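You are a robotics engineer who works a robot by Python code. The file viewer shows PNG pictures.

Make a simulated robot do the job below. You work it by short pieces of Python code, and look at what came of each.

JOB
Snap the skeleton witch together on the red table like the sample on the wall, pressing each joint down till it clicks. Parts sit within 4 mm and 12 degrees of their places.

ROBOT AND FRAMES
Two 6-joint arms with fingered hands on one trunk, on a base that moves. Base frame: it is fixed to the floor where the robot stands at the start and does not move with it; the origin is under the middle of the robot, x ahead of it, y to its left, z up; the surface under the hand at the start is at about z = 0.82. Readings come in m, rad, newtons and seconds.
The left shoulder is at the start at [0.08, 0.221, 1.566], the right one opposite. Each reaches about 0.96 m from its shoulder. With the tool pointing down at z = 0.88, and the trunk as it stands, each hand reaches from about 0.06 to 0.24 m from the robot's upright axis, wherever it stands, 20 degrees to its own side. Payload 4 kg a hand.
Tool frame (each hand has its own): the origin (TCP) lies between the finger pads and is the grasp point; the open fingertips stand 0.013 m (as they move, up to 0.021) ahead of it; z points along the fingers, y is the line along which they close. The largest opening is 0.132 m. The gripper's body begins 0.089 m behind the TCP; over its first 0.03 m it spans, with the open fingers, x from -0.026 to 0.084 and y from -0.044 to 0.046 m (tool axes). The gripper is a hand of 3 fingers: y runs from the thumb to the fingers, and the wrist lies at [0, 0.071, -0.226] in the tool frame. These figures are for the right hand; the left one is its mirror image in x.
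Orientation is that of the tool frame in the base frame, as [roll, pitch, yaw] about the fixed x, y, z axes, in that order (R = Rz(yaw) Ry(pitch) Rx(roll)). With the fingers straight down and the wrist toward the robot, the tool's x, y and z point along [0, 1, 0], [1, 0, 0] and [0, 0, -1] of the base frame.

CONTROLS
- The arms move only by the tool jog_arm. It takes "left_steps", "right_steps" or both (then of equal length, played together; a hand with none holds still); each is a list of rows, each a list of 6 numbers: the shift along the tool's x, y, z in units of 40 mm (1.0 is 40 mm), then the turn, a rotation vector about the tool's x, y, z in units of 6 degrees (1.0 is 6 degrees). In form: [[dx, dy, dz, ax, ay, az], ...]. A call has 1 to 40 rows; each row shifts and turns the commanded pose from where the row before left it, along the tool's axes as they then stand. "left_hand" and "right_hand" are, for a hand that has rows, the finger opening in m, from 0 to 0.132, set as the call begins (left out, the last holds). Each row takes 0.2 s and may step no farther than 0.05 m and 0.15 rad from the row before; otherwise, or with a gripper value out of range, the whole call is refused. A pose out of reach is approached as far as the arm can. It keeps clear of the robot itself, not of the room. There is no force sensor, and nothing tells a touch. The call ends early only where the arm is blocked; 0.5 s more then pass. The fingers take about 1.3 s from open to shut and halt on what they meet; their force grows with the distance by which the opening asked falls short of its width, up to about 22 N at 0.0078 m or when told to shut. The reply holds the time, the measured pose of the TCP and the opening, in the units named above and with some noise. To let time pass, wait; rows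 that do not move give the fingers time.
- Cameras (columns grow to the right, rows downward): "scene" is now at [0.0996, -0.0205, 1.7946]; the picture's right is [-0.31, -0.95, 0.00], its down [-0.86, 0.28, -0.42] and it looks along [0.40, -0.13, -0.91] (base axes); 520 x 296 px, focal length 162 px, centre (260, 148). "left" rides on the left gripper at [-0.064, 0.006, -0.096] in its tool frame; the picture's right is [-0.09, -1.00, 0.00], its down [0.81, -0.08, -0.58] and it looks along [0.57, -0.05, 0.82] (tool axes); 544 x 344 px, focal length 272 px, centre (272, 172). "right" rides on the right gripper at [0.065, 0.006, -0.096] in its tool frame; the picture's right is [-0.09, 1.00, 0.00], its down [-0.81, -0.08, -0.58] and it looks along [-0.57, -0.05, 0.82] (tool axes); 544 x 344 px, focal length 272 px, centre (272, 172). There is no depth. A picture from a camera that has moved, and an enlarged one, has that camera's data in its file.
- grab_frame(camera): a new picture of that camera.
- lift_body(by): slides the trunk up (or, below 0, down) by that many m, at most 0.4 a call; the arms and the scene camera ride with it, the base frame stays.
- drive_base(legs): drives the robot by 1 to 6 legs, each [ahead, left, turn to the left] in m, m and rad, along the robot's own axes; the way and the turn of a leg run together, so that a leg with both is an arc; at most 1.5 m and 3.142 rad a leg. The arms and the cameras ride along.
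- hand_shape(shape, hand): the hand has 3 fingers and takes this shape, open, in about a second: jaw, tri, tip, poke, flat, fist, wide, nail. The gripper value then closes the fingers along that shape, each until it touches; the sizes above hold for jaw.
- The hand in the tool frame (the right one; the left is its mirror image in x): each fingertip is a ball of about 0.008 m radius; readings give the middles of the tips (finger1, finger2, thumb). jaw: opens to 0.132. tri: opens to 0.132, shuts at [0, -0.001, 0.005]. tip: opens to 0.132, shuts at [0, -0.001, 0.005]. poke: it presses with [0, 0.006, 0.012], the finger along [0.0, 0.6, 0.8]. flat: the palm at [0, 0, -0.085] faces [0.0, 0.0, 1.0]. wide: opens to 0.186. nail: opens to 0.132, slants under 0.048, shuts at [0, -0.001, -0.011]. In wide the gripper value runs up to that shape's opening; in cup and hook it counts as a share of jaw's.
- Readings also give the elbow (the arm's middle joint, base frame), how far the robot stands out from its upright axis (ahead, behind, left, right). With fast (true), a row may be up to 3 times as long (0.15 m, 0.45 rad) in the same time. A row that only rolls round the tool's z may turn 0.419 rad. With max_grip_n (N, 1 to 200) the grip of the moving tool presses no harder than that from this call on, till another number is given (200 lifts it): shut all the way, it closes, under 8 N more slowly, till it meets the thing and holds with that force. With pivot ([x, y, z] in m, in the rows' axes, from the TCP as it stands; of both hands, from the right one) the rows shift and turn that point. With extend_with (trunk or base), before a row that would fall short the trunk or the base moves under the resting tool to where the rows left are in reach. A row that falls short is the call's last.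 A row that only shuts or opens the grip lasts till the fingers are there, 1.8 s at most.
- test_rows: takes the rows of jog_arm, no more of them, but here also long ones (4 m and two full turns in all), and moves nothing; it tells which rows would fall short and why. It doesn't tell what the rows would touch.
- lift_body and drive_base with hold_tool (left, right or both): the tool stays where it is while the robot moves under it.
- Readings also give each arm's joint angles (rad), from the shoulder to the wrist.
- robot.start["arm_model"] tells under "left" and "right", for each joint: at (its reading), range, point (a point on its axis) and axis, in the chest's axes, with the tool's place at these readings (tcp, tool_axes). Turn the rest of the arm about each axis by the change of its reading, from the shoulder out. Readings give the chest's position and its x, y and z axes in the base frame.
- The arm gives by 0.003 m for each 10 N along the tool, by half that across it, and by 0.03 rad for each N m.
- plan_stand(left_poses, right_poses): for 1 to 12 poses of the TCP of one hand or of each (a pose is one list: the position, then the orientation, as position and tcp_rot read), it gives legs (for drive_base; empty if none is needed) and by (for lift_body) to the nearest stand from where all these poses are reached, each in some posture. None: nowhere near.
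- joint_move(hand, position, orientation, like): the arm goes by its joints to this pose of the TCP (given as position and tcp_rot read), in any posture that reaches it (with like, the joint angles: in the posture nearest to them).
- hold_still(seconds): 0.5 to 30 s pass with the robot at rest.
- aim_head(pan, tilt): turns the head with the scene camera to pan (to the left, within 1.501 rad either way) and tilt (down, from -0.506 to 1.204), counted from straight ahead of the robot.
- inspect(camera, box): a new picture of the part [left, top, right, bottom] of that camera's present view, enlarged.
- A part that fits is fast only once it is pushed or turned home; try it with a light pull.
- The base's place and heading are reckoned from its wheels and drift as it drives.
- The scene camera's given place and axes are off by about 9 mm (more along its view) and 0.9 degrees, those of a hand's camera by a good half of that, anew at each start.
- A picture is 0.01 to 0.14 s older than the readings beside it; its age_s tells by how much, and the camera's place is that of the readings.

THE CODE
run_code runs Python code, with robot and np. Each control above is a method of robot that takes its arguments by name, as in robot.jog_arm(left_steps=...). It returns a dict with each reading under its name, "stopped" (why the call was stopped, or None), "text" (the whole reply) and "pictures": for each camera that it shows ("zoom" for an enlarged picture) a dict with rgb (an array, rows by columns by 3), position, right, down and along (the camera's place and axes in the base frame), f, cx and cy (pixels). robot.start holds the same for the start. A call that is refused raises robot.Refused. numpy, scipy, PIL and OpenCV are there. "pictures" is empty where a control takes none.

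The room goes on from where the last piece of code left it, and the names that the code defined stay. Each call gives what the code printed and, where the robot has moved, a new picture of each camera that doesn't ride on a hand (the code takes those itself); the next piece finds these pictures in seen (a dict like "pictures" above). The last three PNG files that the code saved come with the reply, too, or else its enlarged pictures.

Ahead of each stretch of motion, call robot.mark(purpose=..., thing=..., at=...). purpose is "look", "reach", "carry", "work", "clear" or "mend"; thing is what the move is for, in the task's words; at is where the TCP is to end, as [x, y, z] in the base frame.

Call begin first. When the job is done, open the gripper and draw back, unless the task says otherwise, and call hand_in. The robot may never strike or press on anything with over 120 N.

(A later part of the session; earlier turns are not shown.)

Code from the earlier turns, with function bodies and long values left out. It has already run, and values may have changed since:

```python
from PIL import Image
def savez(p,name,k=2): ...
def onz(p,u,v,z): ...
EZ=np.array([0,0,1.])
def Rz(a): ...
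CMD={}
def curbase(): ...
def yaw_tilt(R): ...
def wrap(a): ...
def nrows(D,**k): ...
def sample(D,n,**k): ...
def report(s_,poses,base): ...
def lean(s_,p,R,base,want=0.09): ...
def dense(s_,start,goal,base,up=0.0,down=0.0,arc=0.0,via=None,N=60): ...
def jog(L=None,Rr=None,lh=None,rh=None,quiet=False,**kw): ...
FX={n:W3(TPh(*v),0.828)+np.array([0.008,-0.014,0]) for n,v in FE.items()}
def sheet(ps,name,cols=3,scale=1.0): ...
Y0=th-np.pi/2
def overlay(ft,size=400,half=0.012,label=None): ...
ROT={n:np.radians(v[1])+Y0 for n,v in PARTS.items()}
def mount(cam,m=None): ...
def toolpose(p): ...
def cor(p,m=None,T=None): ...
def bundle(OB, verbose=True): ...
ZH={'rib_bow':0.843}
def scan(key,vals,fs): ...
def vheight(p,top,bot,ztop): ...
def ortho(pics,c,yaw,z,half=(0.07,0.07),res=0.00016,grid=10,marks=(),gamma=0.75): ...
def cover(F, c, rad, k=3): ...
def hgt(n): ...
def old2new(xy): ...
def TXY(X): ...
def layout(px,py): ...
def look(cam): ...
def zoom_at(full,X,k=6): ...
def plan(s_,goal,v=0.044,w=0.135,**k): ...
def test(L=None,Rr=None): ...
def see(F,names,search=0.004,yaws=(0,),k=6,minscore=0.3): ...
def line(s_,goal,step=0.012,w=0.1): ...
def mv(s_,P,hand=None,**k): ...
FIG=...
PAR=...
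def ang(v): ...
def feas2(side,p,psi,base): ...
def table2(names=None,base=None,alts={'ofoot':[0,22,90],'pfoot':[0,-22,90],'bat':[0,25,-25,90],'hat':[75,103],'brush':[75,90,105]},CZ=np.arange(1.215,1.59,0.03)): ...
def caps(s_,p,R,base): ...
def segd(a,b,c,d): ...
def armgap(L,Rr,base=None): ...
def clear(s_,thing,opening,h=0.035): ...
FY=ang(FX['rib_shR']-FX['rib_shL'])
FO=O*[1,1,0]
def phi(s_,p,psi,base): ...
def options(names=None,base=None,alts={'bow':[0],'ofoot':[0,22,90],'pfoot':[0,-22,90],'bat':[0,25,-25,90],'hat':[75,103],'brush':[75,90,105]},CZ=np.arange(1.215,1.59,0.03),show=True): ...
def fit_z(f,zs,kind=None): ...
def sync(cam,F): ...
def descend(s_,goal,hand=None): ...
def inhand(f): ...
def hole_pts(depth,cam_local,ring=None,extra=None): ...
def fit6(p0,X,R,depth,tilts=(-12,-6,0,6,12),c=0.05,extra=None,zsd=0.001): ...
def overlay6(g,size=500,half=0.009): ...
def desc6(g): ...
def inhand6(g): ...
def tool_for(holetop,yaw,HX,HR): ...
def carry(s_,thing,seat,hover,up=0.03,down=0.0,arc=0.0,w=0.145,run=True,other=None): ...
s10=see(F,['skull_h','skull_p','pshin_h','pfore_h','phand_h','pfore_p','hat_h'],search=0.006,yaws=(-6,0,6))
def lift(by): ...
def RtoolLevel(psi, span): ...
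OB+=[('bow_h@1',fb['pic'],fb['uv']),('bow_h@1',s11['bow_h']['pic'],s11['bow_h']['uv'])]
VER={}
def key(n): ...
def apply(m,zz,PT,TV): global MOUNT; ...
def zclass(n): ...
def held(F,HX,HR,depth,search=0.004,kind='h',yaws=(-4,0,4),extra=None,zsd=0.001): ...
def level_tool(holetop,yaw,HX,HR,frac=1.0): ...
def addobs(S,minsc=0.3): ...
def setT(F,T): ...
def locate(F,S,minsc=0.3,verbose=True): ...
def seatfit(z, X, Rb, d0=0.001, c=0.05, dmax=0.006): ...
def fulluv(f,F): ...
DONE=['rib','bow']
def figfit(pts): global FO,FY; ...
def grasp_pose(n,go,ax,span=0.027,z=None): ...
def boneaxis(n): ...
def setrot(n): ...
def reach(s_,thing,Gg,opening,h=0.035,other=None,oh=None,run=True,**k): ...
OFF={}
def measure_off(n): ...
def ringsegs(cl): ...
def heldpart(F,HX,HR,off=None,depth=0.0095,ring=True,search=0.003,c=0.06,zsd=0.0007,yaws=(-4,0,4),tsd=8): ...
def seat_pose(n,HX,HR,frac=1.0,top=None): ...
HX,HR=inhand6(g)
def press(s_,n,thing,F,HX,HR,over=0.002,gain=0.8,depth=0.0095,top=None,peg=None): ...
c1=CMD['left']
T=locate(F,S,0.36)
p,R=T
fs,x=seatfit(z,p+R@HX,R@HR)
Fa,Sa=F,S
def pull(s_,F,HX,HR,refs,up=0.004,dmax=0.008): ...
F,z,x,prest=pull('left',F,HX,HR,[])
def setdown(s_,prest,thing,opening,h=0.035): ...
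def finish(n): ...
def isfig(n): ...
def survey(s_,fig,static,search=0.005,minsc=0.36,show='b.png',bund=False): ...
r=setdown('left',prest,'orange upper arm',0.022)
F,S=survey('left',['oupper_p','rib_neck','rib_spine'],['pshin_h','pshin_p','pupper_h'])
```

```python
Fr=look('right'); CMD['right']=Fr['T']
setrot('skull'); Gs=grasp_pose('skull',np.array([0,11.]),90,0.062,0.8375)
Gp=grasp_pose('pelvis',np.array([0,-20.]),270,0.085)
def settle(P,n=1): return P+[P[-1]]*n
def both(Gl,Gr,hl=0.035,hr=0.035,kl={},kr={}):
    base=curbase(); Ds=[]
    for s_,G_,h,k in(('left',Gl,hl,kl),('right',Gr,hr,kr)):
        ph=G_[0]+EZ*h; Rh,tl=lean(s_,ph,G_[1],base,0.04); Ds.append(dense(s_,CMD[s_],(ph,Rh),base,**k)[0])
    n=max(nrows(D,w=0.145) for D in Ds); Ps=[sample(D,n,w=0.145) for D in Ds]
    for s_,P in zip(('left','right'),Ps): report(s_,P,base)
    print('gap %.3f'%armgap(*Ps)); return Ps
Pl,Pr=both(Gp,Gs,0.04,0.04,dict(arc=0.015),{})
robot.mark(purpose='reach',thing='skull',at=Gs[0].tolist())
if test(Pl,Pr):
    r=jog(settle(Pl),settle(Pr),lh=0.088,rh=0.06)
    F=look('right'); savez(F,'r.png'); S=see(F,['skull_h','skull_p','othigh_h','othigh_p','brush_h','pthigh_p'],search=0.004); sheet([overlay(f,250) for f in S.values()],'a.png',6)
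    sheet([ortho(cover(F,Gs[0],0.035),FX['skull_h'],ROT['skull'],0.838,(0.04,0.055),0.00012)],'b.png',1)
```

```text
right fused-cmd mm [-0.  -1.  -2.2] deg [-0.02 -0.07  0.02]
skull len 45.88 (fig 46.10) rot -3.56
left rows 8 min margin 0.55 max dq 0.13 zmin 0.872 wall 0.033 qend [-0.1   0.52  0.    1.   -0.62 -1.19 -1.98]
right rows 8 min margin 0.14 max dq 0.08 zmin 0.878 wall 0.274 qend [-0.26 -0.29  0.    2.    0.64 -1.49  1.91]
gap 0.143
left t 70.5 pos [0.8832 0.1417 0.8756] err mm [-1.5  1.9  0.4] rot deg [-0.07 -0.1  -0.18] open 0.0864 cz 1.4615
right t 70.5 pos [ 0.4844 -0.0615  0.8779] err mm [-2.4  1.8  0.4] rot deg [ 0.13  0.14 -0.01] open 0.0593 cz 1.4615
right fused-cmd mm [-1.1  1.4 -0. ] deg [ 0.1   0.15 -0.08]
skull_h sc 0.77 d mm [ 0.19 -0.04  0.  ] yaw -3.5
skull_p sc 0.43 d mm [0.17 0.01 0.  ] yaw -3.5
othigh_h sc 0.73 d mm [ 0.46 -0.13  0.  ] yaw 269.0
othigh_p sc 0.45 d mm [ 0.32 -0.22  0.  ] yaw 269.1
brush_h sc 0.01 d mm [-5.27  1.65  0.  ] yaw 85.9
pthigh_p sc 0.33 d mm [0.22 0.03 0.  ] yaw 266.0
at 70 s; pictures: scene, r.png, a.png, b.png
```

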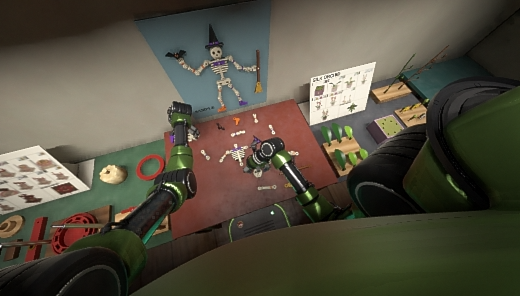

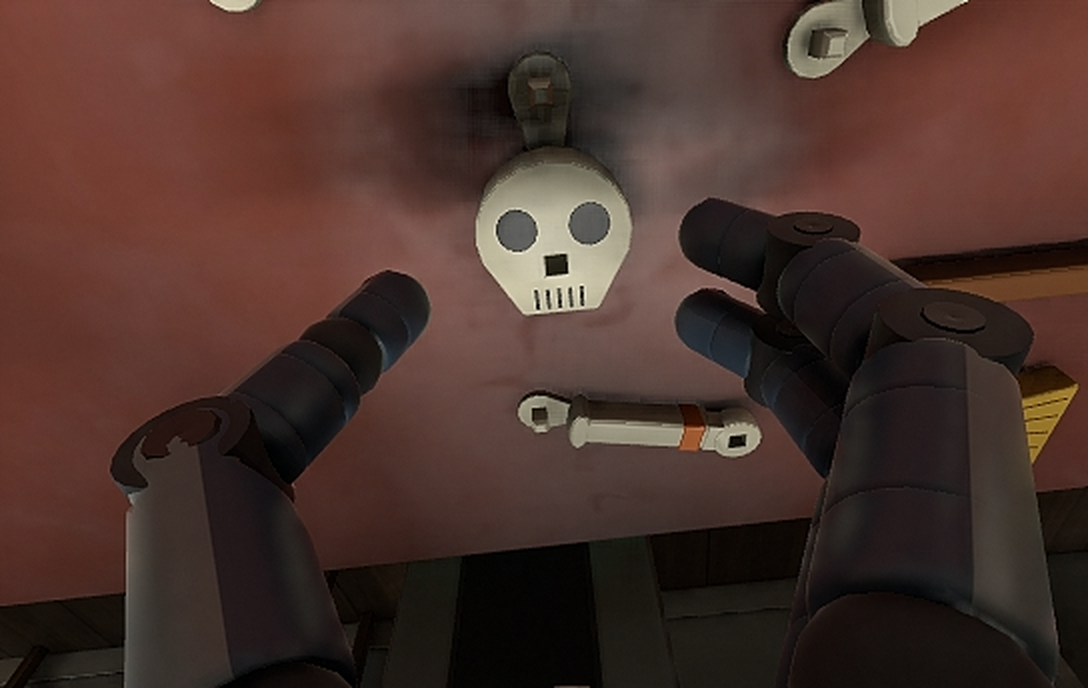

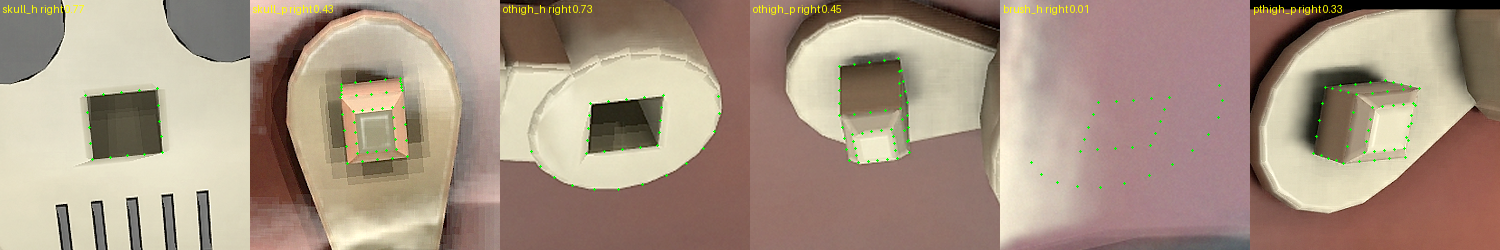

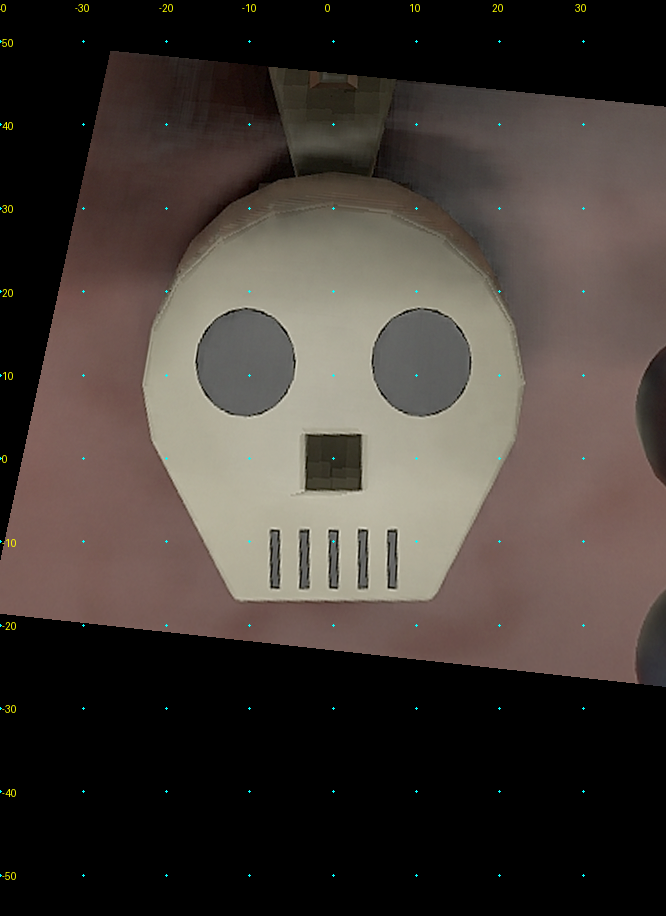

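```python
addobs(S,0.32); m,zz,PT,TV=bundle(OB); apply(m,zz,PT,TV); figfit({n:FX[n] for n in('oupper_p','rib_neck','rib_spine')})
CMD['right']=TV['right',F['t']]; setrot('skull'); measure_off('skull')
Gs=grasp_pose('skull',np.array([0,9.]),90,0.062,0.8375)
def grab(s_,n,Gg,force,statics,opening=None,ring=True,depth=0.0095,close=0.0,search=0.004,off='auto'):
    descend(s_,Gg,hand=opening)
    r=mv(s_,[CMD[s_]],hand=close,max_grip_n=force); print(r[s_+'_fingertips'])
    F=look(s_); S=see(F,statics,search=0.003)
    if any(f['score']>0.38 for f in S.values()): locate(F,S,0.38)
    p,R=F['T']; print('TCP z %.4f'%p[2]); g=heldpart(F,R.T@(FX[n+'_h']-p),R.T@Rz(ROT[n]),OFF.get(n) if off=='auto' else off,depth=depth,ring=ring,search=search)
    savez(F,'l.png'); sheet(g['views']+[overlay(f,300) for f in S.values()],'a.png',6); return F,g
F,g=grab('right','skull',Gs,200,['othigh_h','othigh_p'],ring=False,depth=0.0145)
```

```text
left [ 8.44 -0.15  6.77] [0.22 0.13 0.11] sd [0.28 0.28 0.7 ] [0.06 0.08 0.1 ]
right [  0.64  -2.6  -11.97] [0.09 0.17 0.18] sd [0.59 0.49 0.82] [0.1  0.11 0.11]
{'bow_h': (0.83, 0.8), 'ofoot_h': (0.8341, 18.7), 'peg': (0.8328, 0.7), 'rib_bow': (0.8437, 0.8), 'ring': (0.8339, 0.7), 'skull_h': (0.8391, 0.7)}
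rms mm 0.033982106327987434 tips 0.71994492025833 view rms 0.3457321298552662 0.01634295495998053
[('rib_neck', 'right', 6.2, [-0.07, 0.09]), ('oupper_p', 'right', 6.2, [0.06, -0.09]), ('rib_shR', 'left', 8.4, [0.01, 0.1]), ('pshin_p', 'left', 68.2, [-0.0, 0.1])]
figure at [-138.5  652. ] yaw 0.27 {'oupper_p': [0.01, -0.01], 'rib_neck': [-0.07, 0.03], 'rib_spine': [0.05, -0.03]}
skull len 45.90 (fig 46.10) rot -3.55
peg offset [ 0.   45.9  -6.25]
right t 72.2 pos [ 0.4856 -0.0616  0.8387] err mm [0.8 1.1 1.2] rot deg [-0.18 -0.24  0.21] open 0.0593 cz 1.4615
right t 73.6 pos [ 0.4851 -0.0618  0.8386] err mm [0.3 0.9 1.1] rot deg [-0.18 -0.24  0.21] open 0.0394 cz 1.4615
[[0.0119, 0.0272, 0.0048], [-0.0117, 0.0278, 0.005], [-0.0001, -0.0267, 0.0028]]
right fused-cmd mm [0.6 0.3 0.1] deg [-0.17 -0.22  0.25]
othigh_h sc 0.64 d mm [1.78 0.75 0.  ] yaw 268.6
othigh_p sc 0.44 d mm [1.64 0.24 0.  ] yaw 269.0
locate: corr mm [-0.74 -0.65  0.71] mrad [0.09 0.05 0.15] res {'othigh_h': np.float64(0.3), 'othigh_p': np.float64(0.4)} vs cmd [-0.15 -0.4   0.77]
TCP z 0.8383
sc 1.38 top(tool) [-8.93  1.33 -1.41] bottom(tool) [-8.94  1.1  13.09] lean toward tool x,y deg [0.1 0.9] world z 0.8397 yaw -3.2
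at 74 s; pictures: scene, l.png, a.png
```

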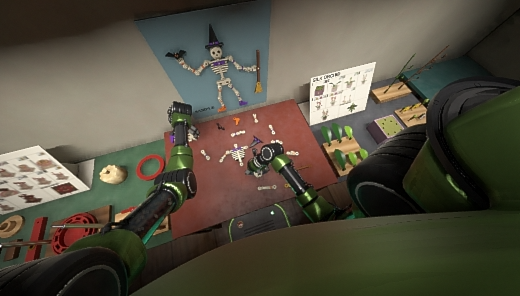

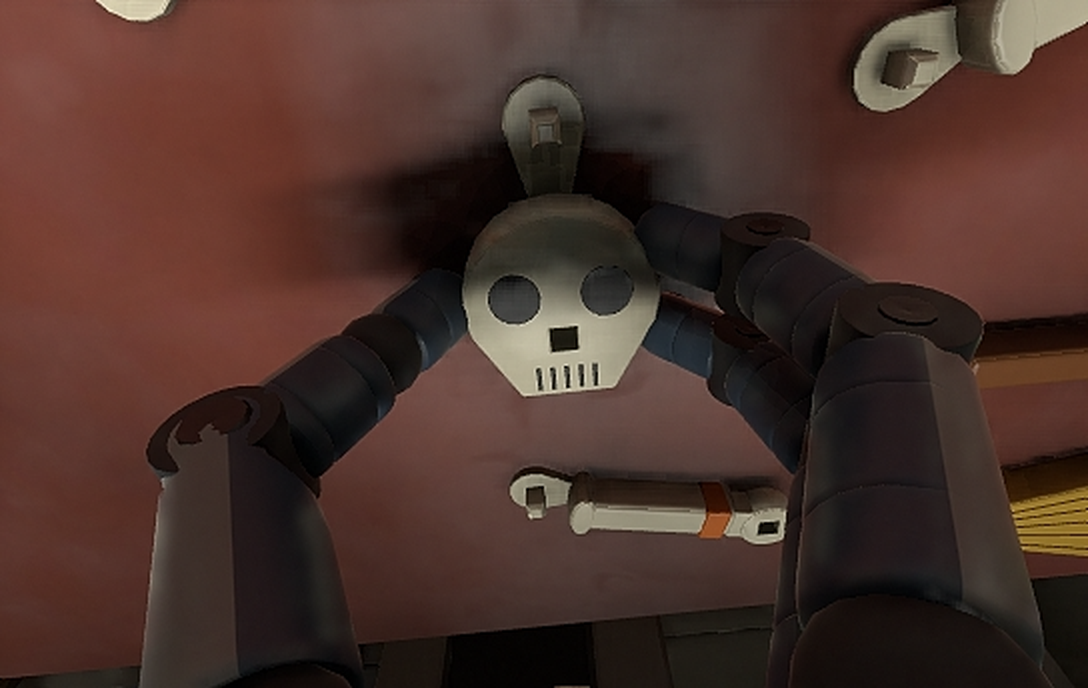

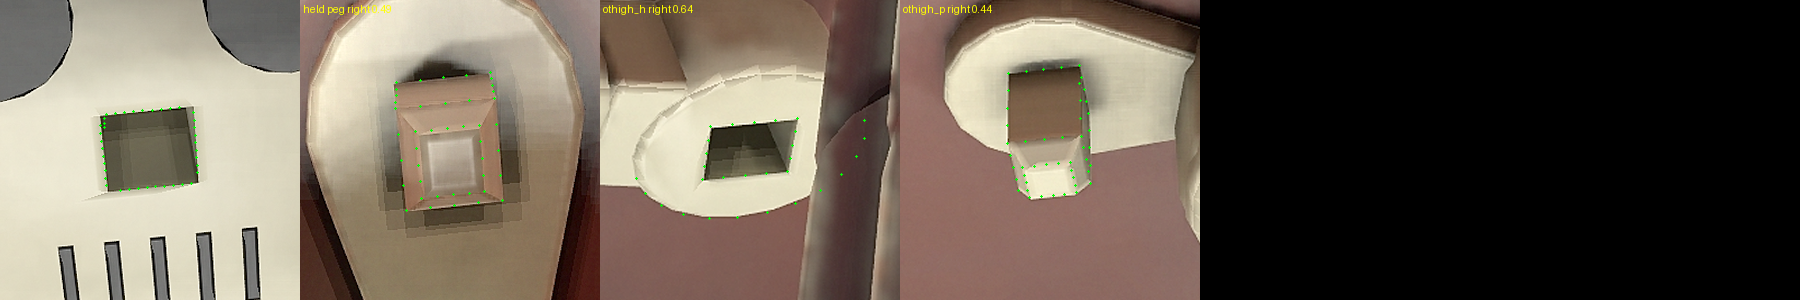

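```python
def carry(s_,thing,seat,hover,up=0.03,down=0.02,arc=0.0,w=0.145,run=True,other=None,via=None,show=False,oh=None):
    robot.mark(purpose='carry',thing=thing,at=[float(x) for x in seat[0]])
    c0=CMD[s_]; U=[(c0[0]+EZ*h,c0[1]) for h in (0.004,0.012)]; CMD[s_]=U[-1]
    P=U+plan(s_,(hover[0]+EZ*0.003,hover[1]),up=up,down=down,arc=arc,w=w,v=0.04,via=via)+[hover,hover]; CMD[s_]=c0
    L,Rr=(P,other) if s_=='left' else (other,P)
    print('rows',len(P),'gap %.3f'%armgap(L,Rr),'max tilt',round(max(np.degrees(np.linalg.norm(yaw_tilt(R)[1])) for p,R in P)))
    if show: print(np.round([np.r_[TXY(p),p[2]]*1e3 for p,R in P]).astype(int).tolist())
    if run and len(P)<=40 and test(L,Rr): return jog(L,Rr,**({'rh':oh} if s_=='left' else {'lh':oh}))
    return P
def align(s_,n,HX,HR,refs,ring=True,depth=0.0095,off='auto',minsc=0.36):
    F=look(s_); savez(F,'l.png'); S=see(F,refs,search=0.004); locate(F,S,minsc); addobs(S,max(minsc,0.38))
    g=heldpart(F,HX,HR,OFF.get(n) if off=='auto' else off,ring=ring,depth=depth); bot=g['X']-g['R'][:,2]*depth
    print('peg-bottom',np.round((FX[PAR[n]]-bot)*1e3,2),'tilt',np.round(np.degrees(g['R'][:2,2]),1),'yaw err %.2f'%np.degrees(wrap(ang(g['R'][:,0])-FY)))
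    sheet([overlay(f,270) for f in S.values()]+g['views'],'a.png',6); return (F,)+inhand6(g)
HX,HR=inhand6(g); seat=seat_pose('skull',HX,HR,top=ZH['skull_h'])
r=carry('right','skull',seat,(seat[0]+EZ*0.016,seat[1]),up=0.035,down=0.025,show=True)
F,HX,HR=align('right','skull',HX,HR,['rib_shL','rib_shR','rib_spine','oupper_p','othigh_p','pshin_h'],ring=False,depth=0.0145)
```

```text
right rows 8 min margin 0.49 max dq 0.15 zmin 0.857 wall 0.112 qend [-0.29  0.32  0.    1.25  0.67 -1.4   1.79]
rows 12 gap 0.104 max tilt 1
[[-69, 484, 842], [-69, 484, 850], [-70, 486, 865], [-78, 511, 877], [-91, 548, 881], [-103, 586, 881], [-116, 623, 880], [-129, 660, 878], [-138, 687, 870], [-140, 693, 857], [-140, 693, 854], [-140, 693, 854]]
right t 76.2 pos [ 0.7051 -0.0483  0.8556] err mm [0.  1.3 2. ] rot deg [-0.25  0.   -0.16] open 0.0393 cz 1.4625
right fused-cmd mm [0.7 1.5 1.3] deg [-0.28 -0.06 -0.15]
rib_shL sc 0.09 d mm [-1.88  0.04  0.  ] yaw 4.0
rib_shR sc 0.07 d mm [-0.23  4.    0.  ] yaw -13.1
rib_spine sc 0.35 d mm [-0.05  0.57  0.  ] yaw 0.5
oupper_p sc 0.10 d mm [-6.79  0.54  0.  ] yaw 10.9
pshin_h sc 0.31 d mm [1.07 0.42 0.  ] yaw 85.7
locate: corr mm [0. 0. 0.] mrad [0. 0. 0.] res {} vs cmd [0.65 1.54 1.33]
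sc 1.55 top(tool) [-8.84  1.38 -1.44] bottom(tool) [-8.85  0.79 13.05] lean toward tool x,y deg [0.  2.3] world z 0.8564 yaw -0.1
peg-bottom [-0.84 -1.77 -9.1 ] tilt [-0.5 -1.1] yaw err -0.41
at 76 s; pictures: scene, l.png, a.png
```

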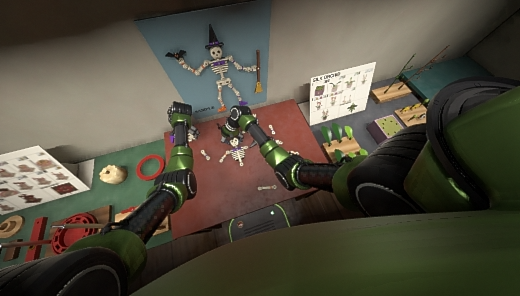

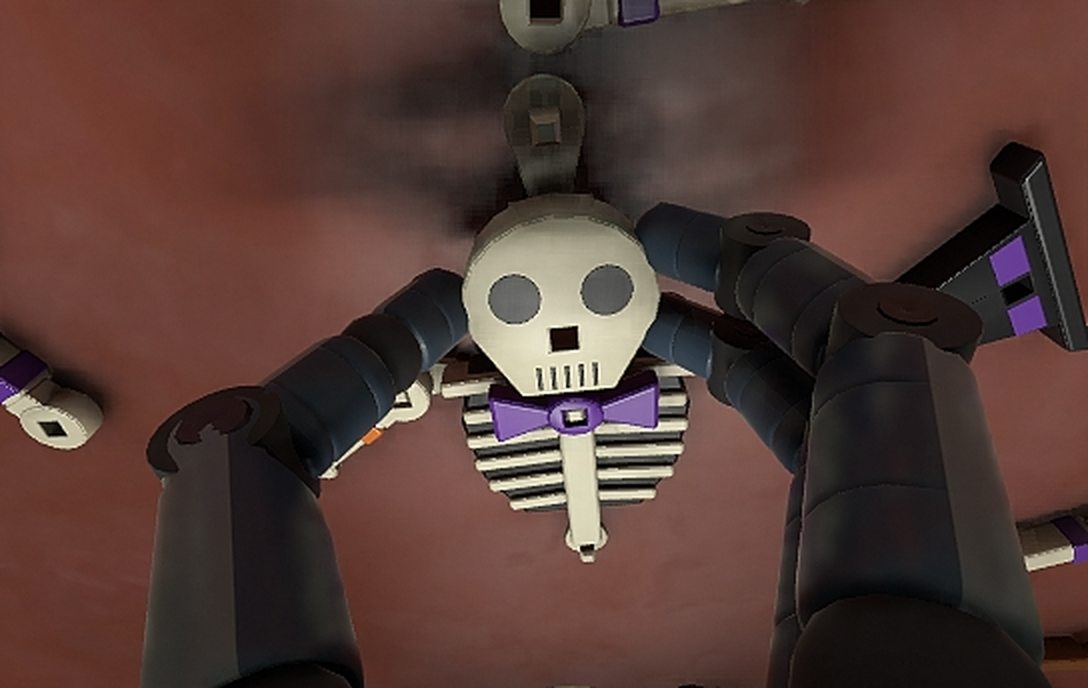

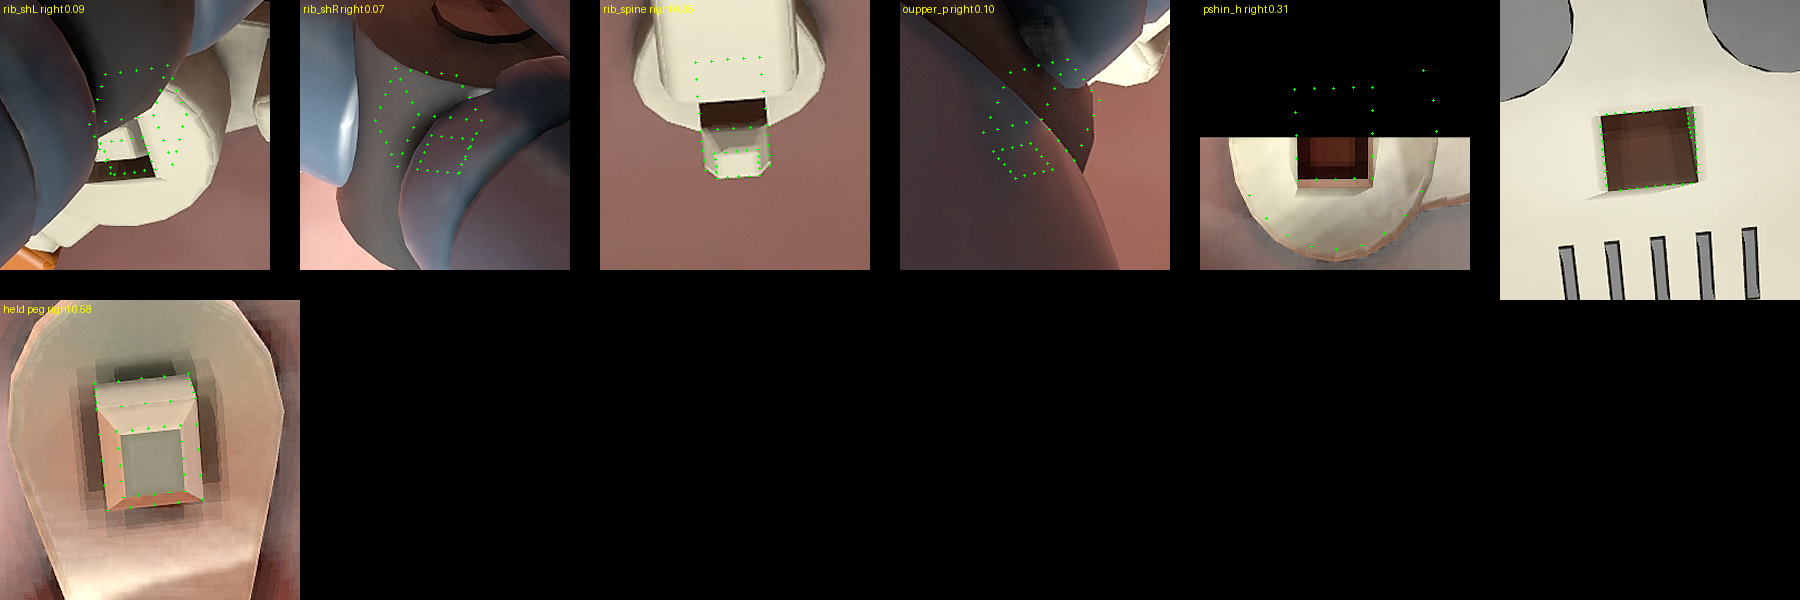

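```python
_figfit=figfit
def figfit(pts):
    for n in DONE:
        if n in PAR: FIG[n+'_h']=FIG[PAR[n]]
    _figfit(pts)
    for n in DONE:
        if n in PAR: FX[n+'_h'][2]=ZH['rib_bow']+0.0006 if n=='bow' else ZH.get(zclass(n+'_h'),ZH['ring'])
def addobs(S,minsc=0.3):
    for n,f in S.items():
        if f['score']>minsc and n!='bow_h': OB.append((key(n),f['pic'],f['uv']))
def _figfit(pts):
    global FO,FY
    A=np.array([FIG[n] for n in pts])/1000; B=np.array([v[:2] for v in pts.values()])
    if len(pts)>1:
        a=A-A.mean(0); b=B-B.mean(0); FY=np.arctan2(np.sum(a[:,0]*b[:,1]-a[:,1]*b[:,0]),np.sum(a*b))
    FO=np.r_[B.mean(0)-Rz(FY)[:2,:2]@A.mean(0),0]
    for n in FIG:
        if n.split('_')[0] in DONE: FX[n]=np.r_[(FO+Rz(FY)@np.r_[FIG[n],0]/1000)[:2],ZH['rib_bow' if n=='rib_bow' else 'peg']]
    for n in DONE: ROT[n]=FY
    print('figure at',np.round(TXY(FO)*1e3,1),'yaw %.2f'%np.degrees(wrap(FY-Y0)),{n:np.round((v-FX[n])[:2]*1e3,2).tolist() for n,v in pts.items()})
figfit({n:FX[n].copy() for n in('rib_neck','rib_spine')})
S=see(F,['bow_h','pupper_h','rib_spine','hat_h'],search=0.004,yaws=(-2,0,2)); sheet([overlay(f,270) for f in S.values()],'a.png',6)
hat0=S.pop('hat_h'); T=locate(F,S,0.34); bot=T[0]+T[1]@(HX-HR[:,2]*0.0145); print('peg-bottom',np.round((FX['rib_neck']-bot)*1e3,2))
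```

```text
figure at [-138.5  652. ] yaw 0.27 {'rib_neck': [0.0, 0.0], 'rib_spine': [0.0, 0.0]}
bow_h sc 0.71 d mm [-0.37  0.75  0.  ] yaw -0.8
pupper_h sc 0.64 d mm [0.5  0.59 0.  ] yaw 174.8
rib_spine sc 0.35 d mm [-0.06  0.58  0.  ] yaw 0.5
hat_h sc 0.69 d mm [1.63 3.17 0.  ] yaw 122.5
locate: corr mm [-0.28 -0.48 -0.33] mrad [0.77 0.03 0.76] res {'bow_h': np.float64(2.8), 'pupper_h': np.float64(1.5), 'rib_spine': np.float64(0.6)} vs cmd [0.37 1.05 1.  ]
peg-bottom [-0.56 -1.29 -8.77]
at 76 s; pictures: a.png
```

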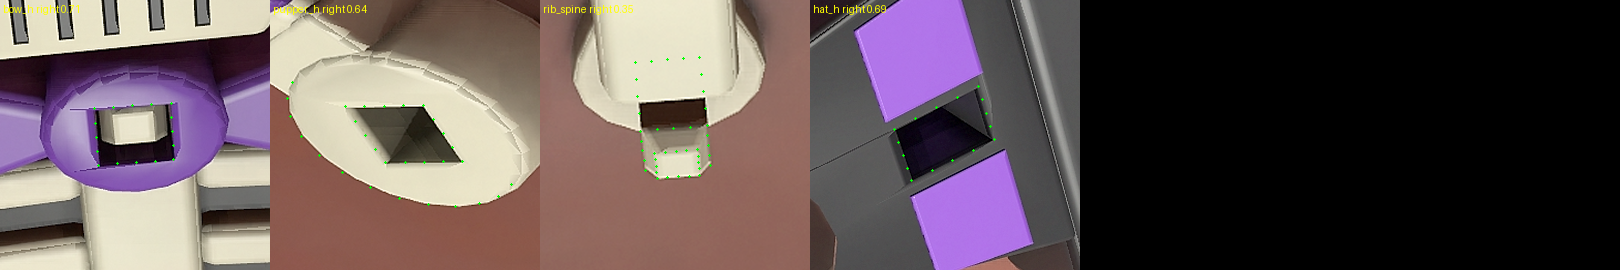

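```python
OB+=[('hat_h',hat0['pic'],hat0['uv']),('hat_h',s10['hat_h']['pic'],s10['hat_h']['uv'])]; addobs({'pupper_h':S['pupper_h']})
r=press('right','skull','skull',F,HX,HR,over=0.004,gain=0.9,depth=0.0145,top=ZH['skull_h']); print(r['right_fingertips'])
F=look('right'); savez(F,'l.png'); S=see(F,['bow_h','pupper_h','rib_spine'],search=0.004); T=locate(F,{'pupper_h':S['pupper_h']})
g=heldpart(F,HX,HR,OFF['skull'],ring=False,depth=0.0145); Fa,Sa=F,S
z=zoom_at(F,g['X']); im=z['rgb'].astype(float); Image.fromarray(np.clip(255*(im/160)**0.6,0,255).astype(np.uint8)).resize((1088,688),Image.LANCZOS).save('a.png')
```

```text
to seat mm 17.02 gap 8.77 shift [-0.5  -1.16 -0.  ]
right t 77.5 pos [ 0.706  -0.0485  0.8371] err mm [1.4 2.3 4.5] rot deg [-0.28 -0.11 -0.16] open 0.0397 cz 1.4623
[[0.0119, 0.0272, 0.0048], [-0.0117, 0.0278, 0.005], [-0.0001, -0.0267, 0.0028]]
right fused-cmd mm [1.7 1.9 4.2] deg [-0.27 -0.18 -0.17]
bow_h sc 0.67 d mm [1.02 1.   0.  ] yaw 0.0
pupper_h sc 0.44 d mm [1.45 0.02 0.  ] yaw 174.9
rib_spine sc 0.31 d mm [1.66 0.42 0.  ] yaw 0.8
locate: corr mm [-1.36 -0.19  0.09] mrad [0.03 0.   0.12] res {'pupper_h': np.float64(0.1)} vs cmd [0.35 1.71 4.29]
sc 1.48 top(tool) [-8.91  1.18 -1.92] bottom(tool) [-8.97  0.59 12.57] lean toward tool x,y deg [0.2 2.3] world z 0.8388 yaw -0.2
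at 78 s; pictures: scene, l.png, a.png
```

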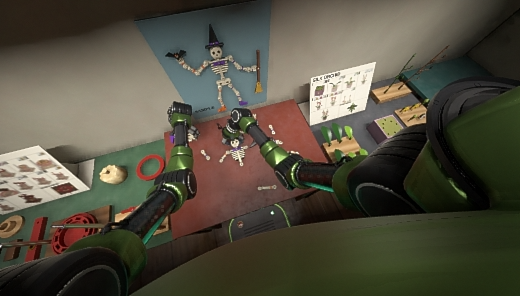

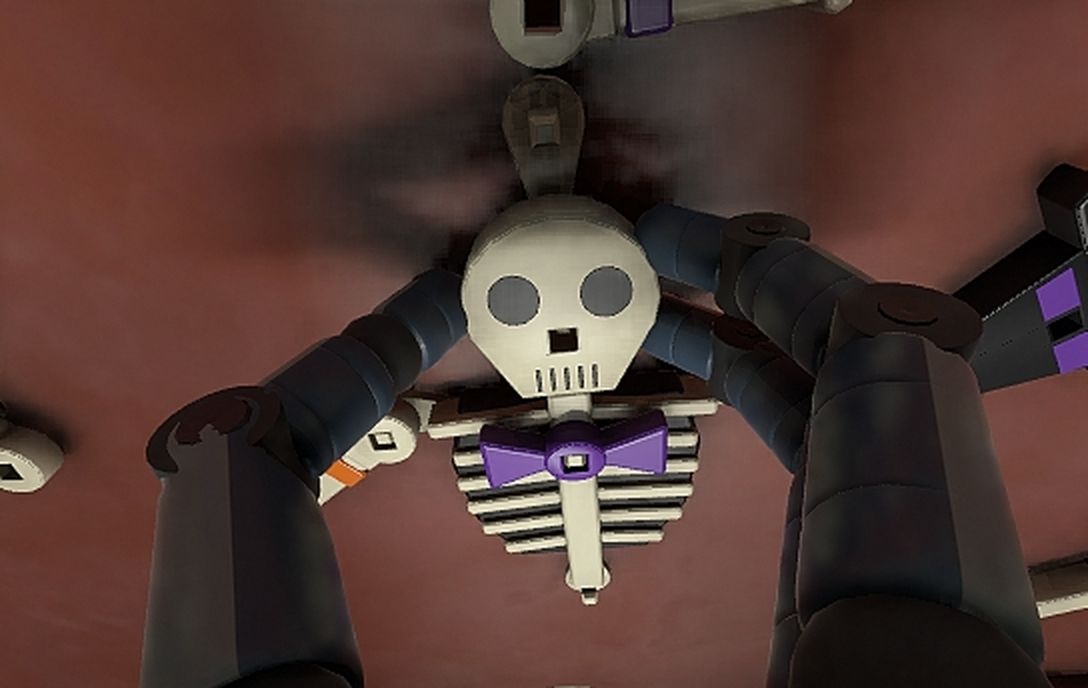

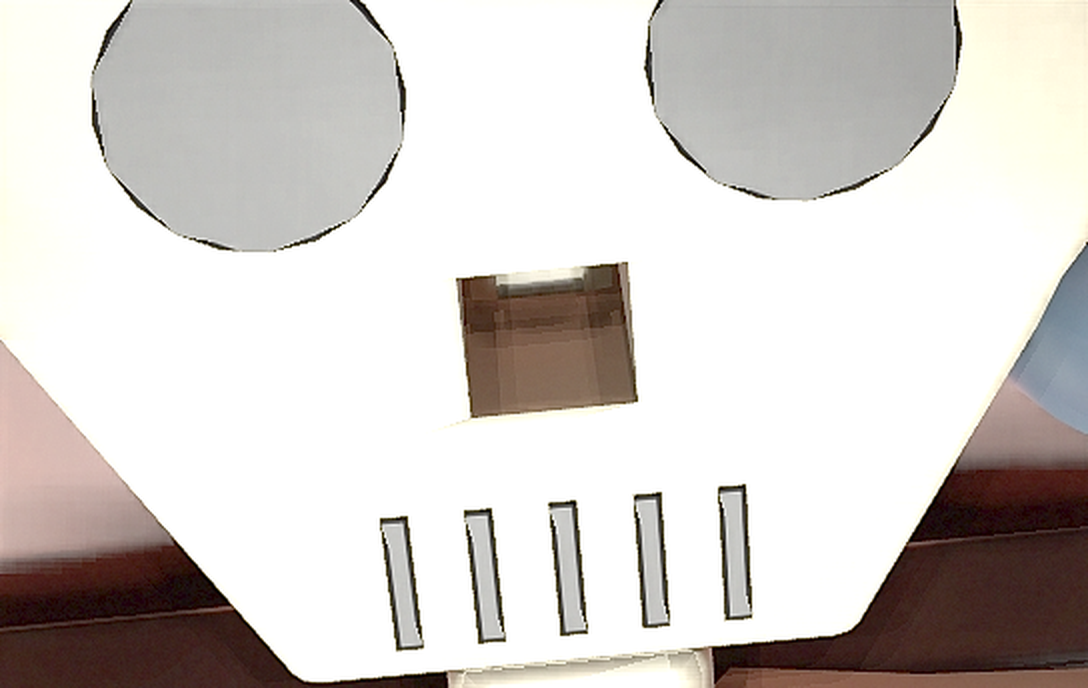

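```python
def boost(z,name,top=160):
    im=z['rgb'].astype(float); Image.fromarray(np.clip(255*(im/top)**0.6,0,255).astype(np.uint8)).resize((1088,688),Image.LANCZOS).save(name)
F,z,x,prest=pull('right',F,HX,HR,[],up=0.0035); savez(F,'l.png'); boost(z,'a.png')
```

```text
right t 78.6 pos [ 0.7045 -0.0483  0.8419] err mm [-0.1  2.5  0.3] rot deg [-0.28 -0.11 -0.16] open 0.0397 cz 1.4616
right fused-cmd mm [ 1.   2.5 -0.3] deg [-0.32 -0.15 -0.19]
rose mm 4.4
seat: peg top 7.90 mm under the rim, side -0.06 mm, sc 0.21, hole sc 0.85
at 79 s; pictures: scene, l.png, a.png
```

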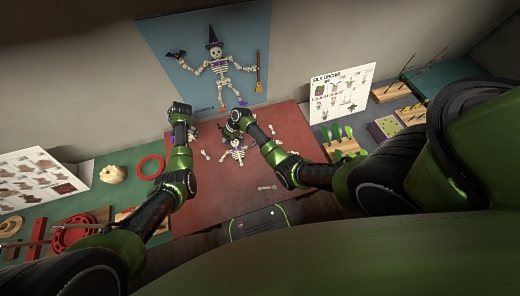

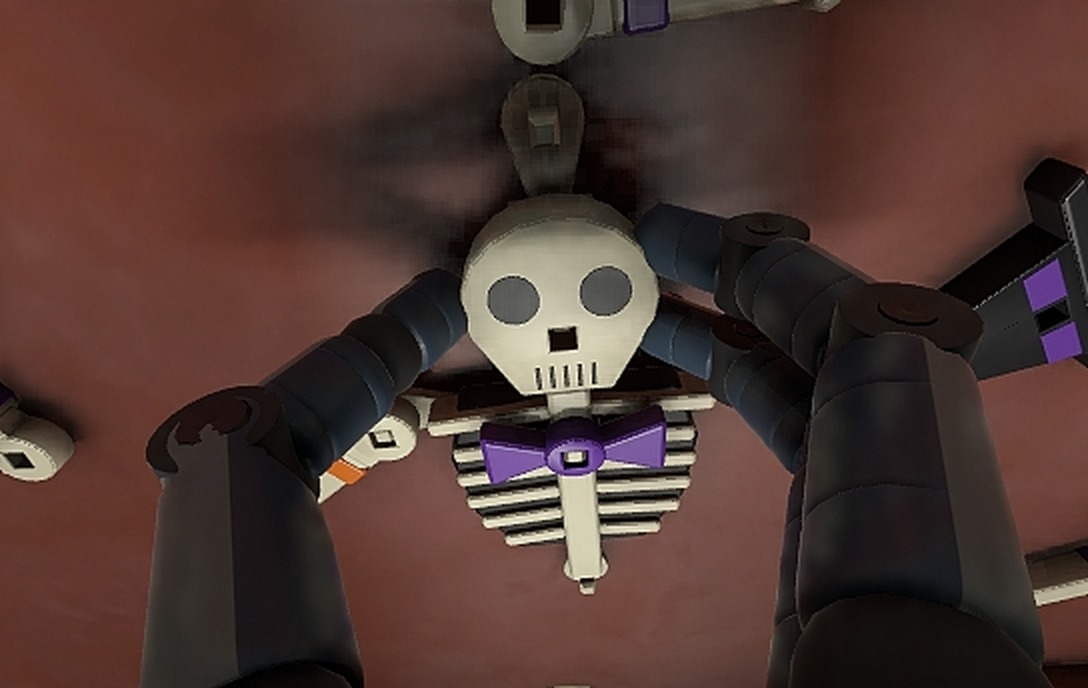

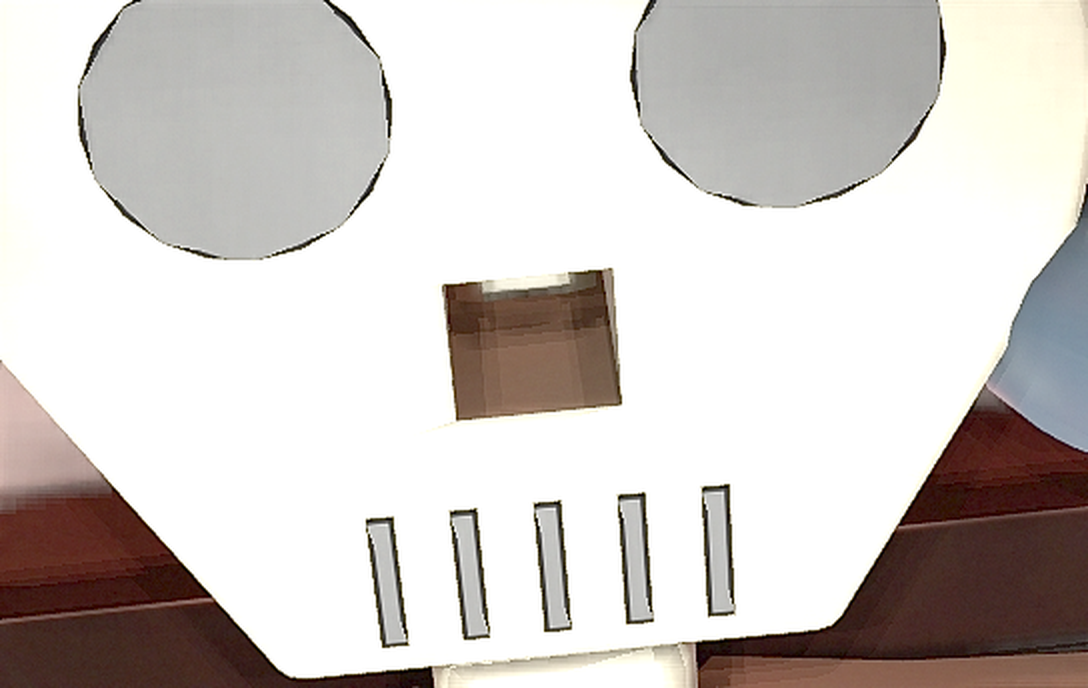

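```python
r=setdown('right',prest,'skull',0.056,0.04); finish('skull')
F,S=survey('right',['skull_p','skull_h','oupper_h','bow_h'],['pupper_h','hat_h','pupper_p'],bund=True,show='a.png')
Fl=look('left'); savez(Fl,'l.png'); Sl=see(Fl,['pelvis_h','pelvis_pO','pelvis_pP','pfoot_h','oshin_h','oshin_p'],search=0.008,yaws=(-6,0,6))
sheet([ortho(cover(Fl,Gp[0],0.045),Sl['pelvis_h']['X']+Rz(ROT['pelvis'])@np.array([0,-0.02,0]),ROT['pelvis'],0.8345,(0.05,0.045),0.00012)]+[overlay(f,370) for f in list(Sl.values())[:3]],'b.png',2)
```

```text
right t 79.3 pos [ 0.7051 -0.0495  0.8375] err mm [0.5 1.3 0.9] rot deg [-0.25  0.   -0.16] open 0.0394 cz 1.4617
right t 81.6 pos [ 0.704  -0.0496  0.8777] err mm [-0.6  1.2  1.1] rot deg [-0.17 -0.14 -0.16] open 0.056 cz 1.4616
figure at [-138.5  652. ] yaw 0.27 {'rib_shL': [0.0, 0.0], 'rib_neck': [0.0, 0.0]}
right fused-cmd mm [0.2 1.4 0.2] deg [-0.22 -0.15 -0.17]
skull_p sc 0.35 d mm [0.43 0.85 0.  ] yaw 0.4
skull_h sc 0.74 d mm [0.61 1.09 0.  ] yaw 0.1
oupper_h sc 0.37 d mm [0.23 0.96 0.  ] yaw 0.1
bow_h sc 0.73 d mm [0.12 1.04 0.  ] yaw -0.3
pupper_h sc 0.66 d mm [0.6  0.18 0.  ] yaw 174.9
hat_h sc 0.73 d mm [1.53 2.9  0.  ] yaw 122.8
left [ 8.44 -0.19  6.82] [0.21 0.12 0.11] sd [0.28 0.28 0.68] [0.06 0.08 0.09]
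right [  0.51  -2.53 -12.  ] [0.07 0.2  0.17] sd [0.53 0.48 0.75] [0.1  0.11 0.11]
{'bow_h': (0.8299, 0.8), 'hat_h': (0.8328, 1.0), 'ofoot_h': (0.8344, 18.7), 'peg': (0.8327, 0.7), 'rib_bow': (0.8436, 0.8), 'ring': (0.8338, 0.7), 'skull_h': (0.8389, 0.7)}
rms mm 0.034295773077678816 tips 0.7209551640179803 view rms 0.335865273412392 0.01637839913590334
[('rib_neck', 'right', 6.2, [-0.07, 0.09]), ('pshin_p', 'left', 68.2, [-0.01, 0.11]), ('rib_shL', 'left', 6.2, [-0.09, -0.05]), ('rib_shR', 'left', 8.4, [0.01, 0.1])]
figure at [-139.2  651.7] yaw 0.48 {'skull_h': [0.2, -0.03], 'oupper_h': [0.02, -0.01], 'bow_h': [-0.22, 0.04]}
left fused-cmd mm [-0.9  1.5  0.4] deg [-0.04 -0.02 -0.21]
pelvis_h sc 0.65 d mm [-0.49  1.07  0.  ] yaw 143.2
pelvis_pO sc 0.42 d mm [4.74 3.29 0.  ] yaw 143.4
pelvis_pP sc 0.43 d mm [3.34 3.01 0.  ] yaw 142.7
pfoot_h sc 0.56 d mm [-1.34  1.86  0.  ] yaw -84.0
at 82 s; pictures: scene, a.png, l.png, b.png
```

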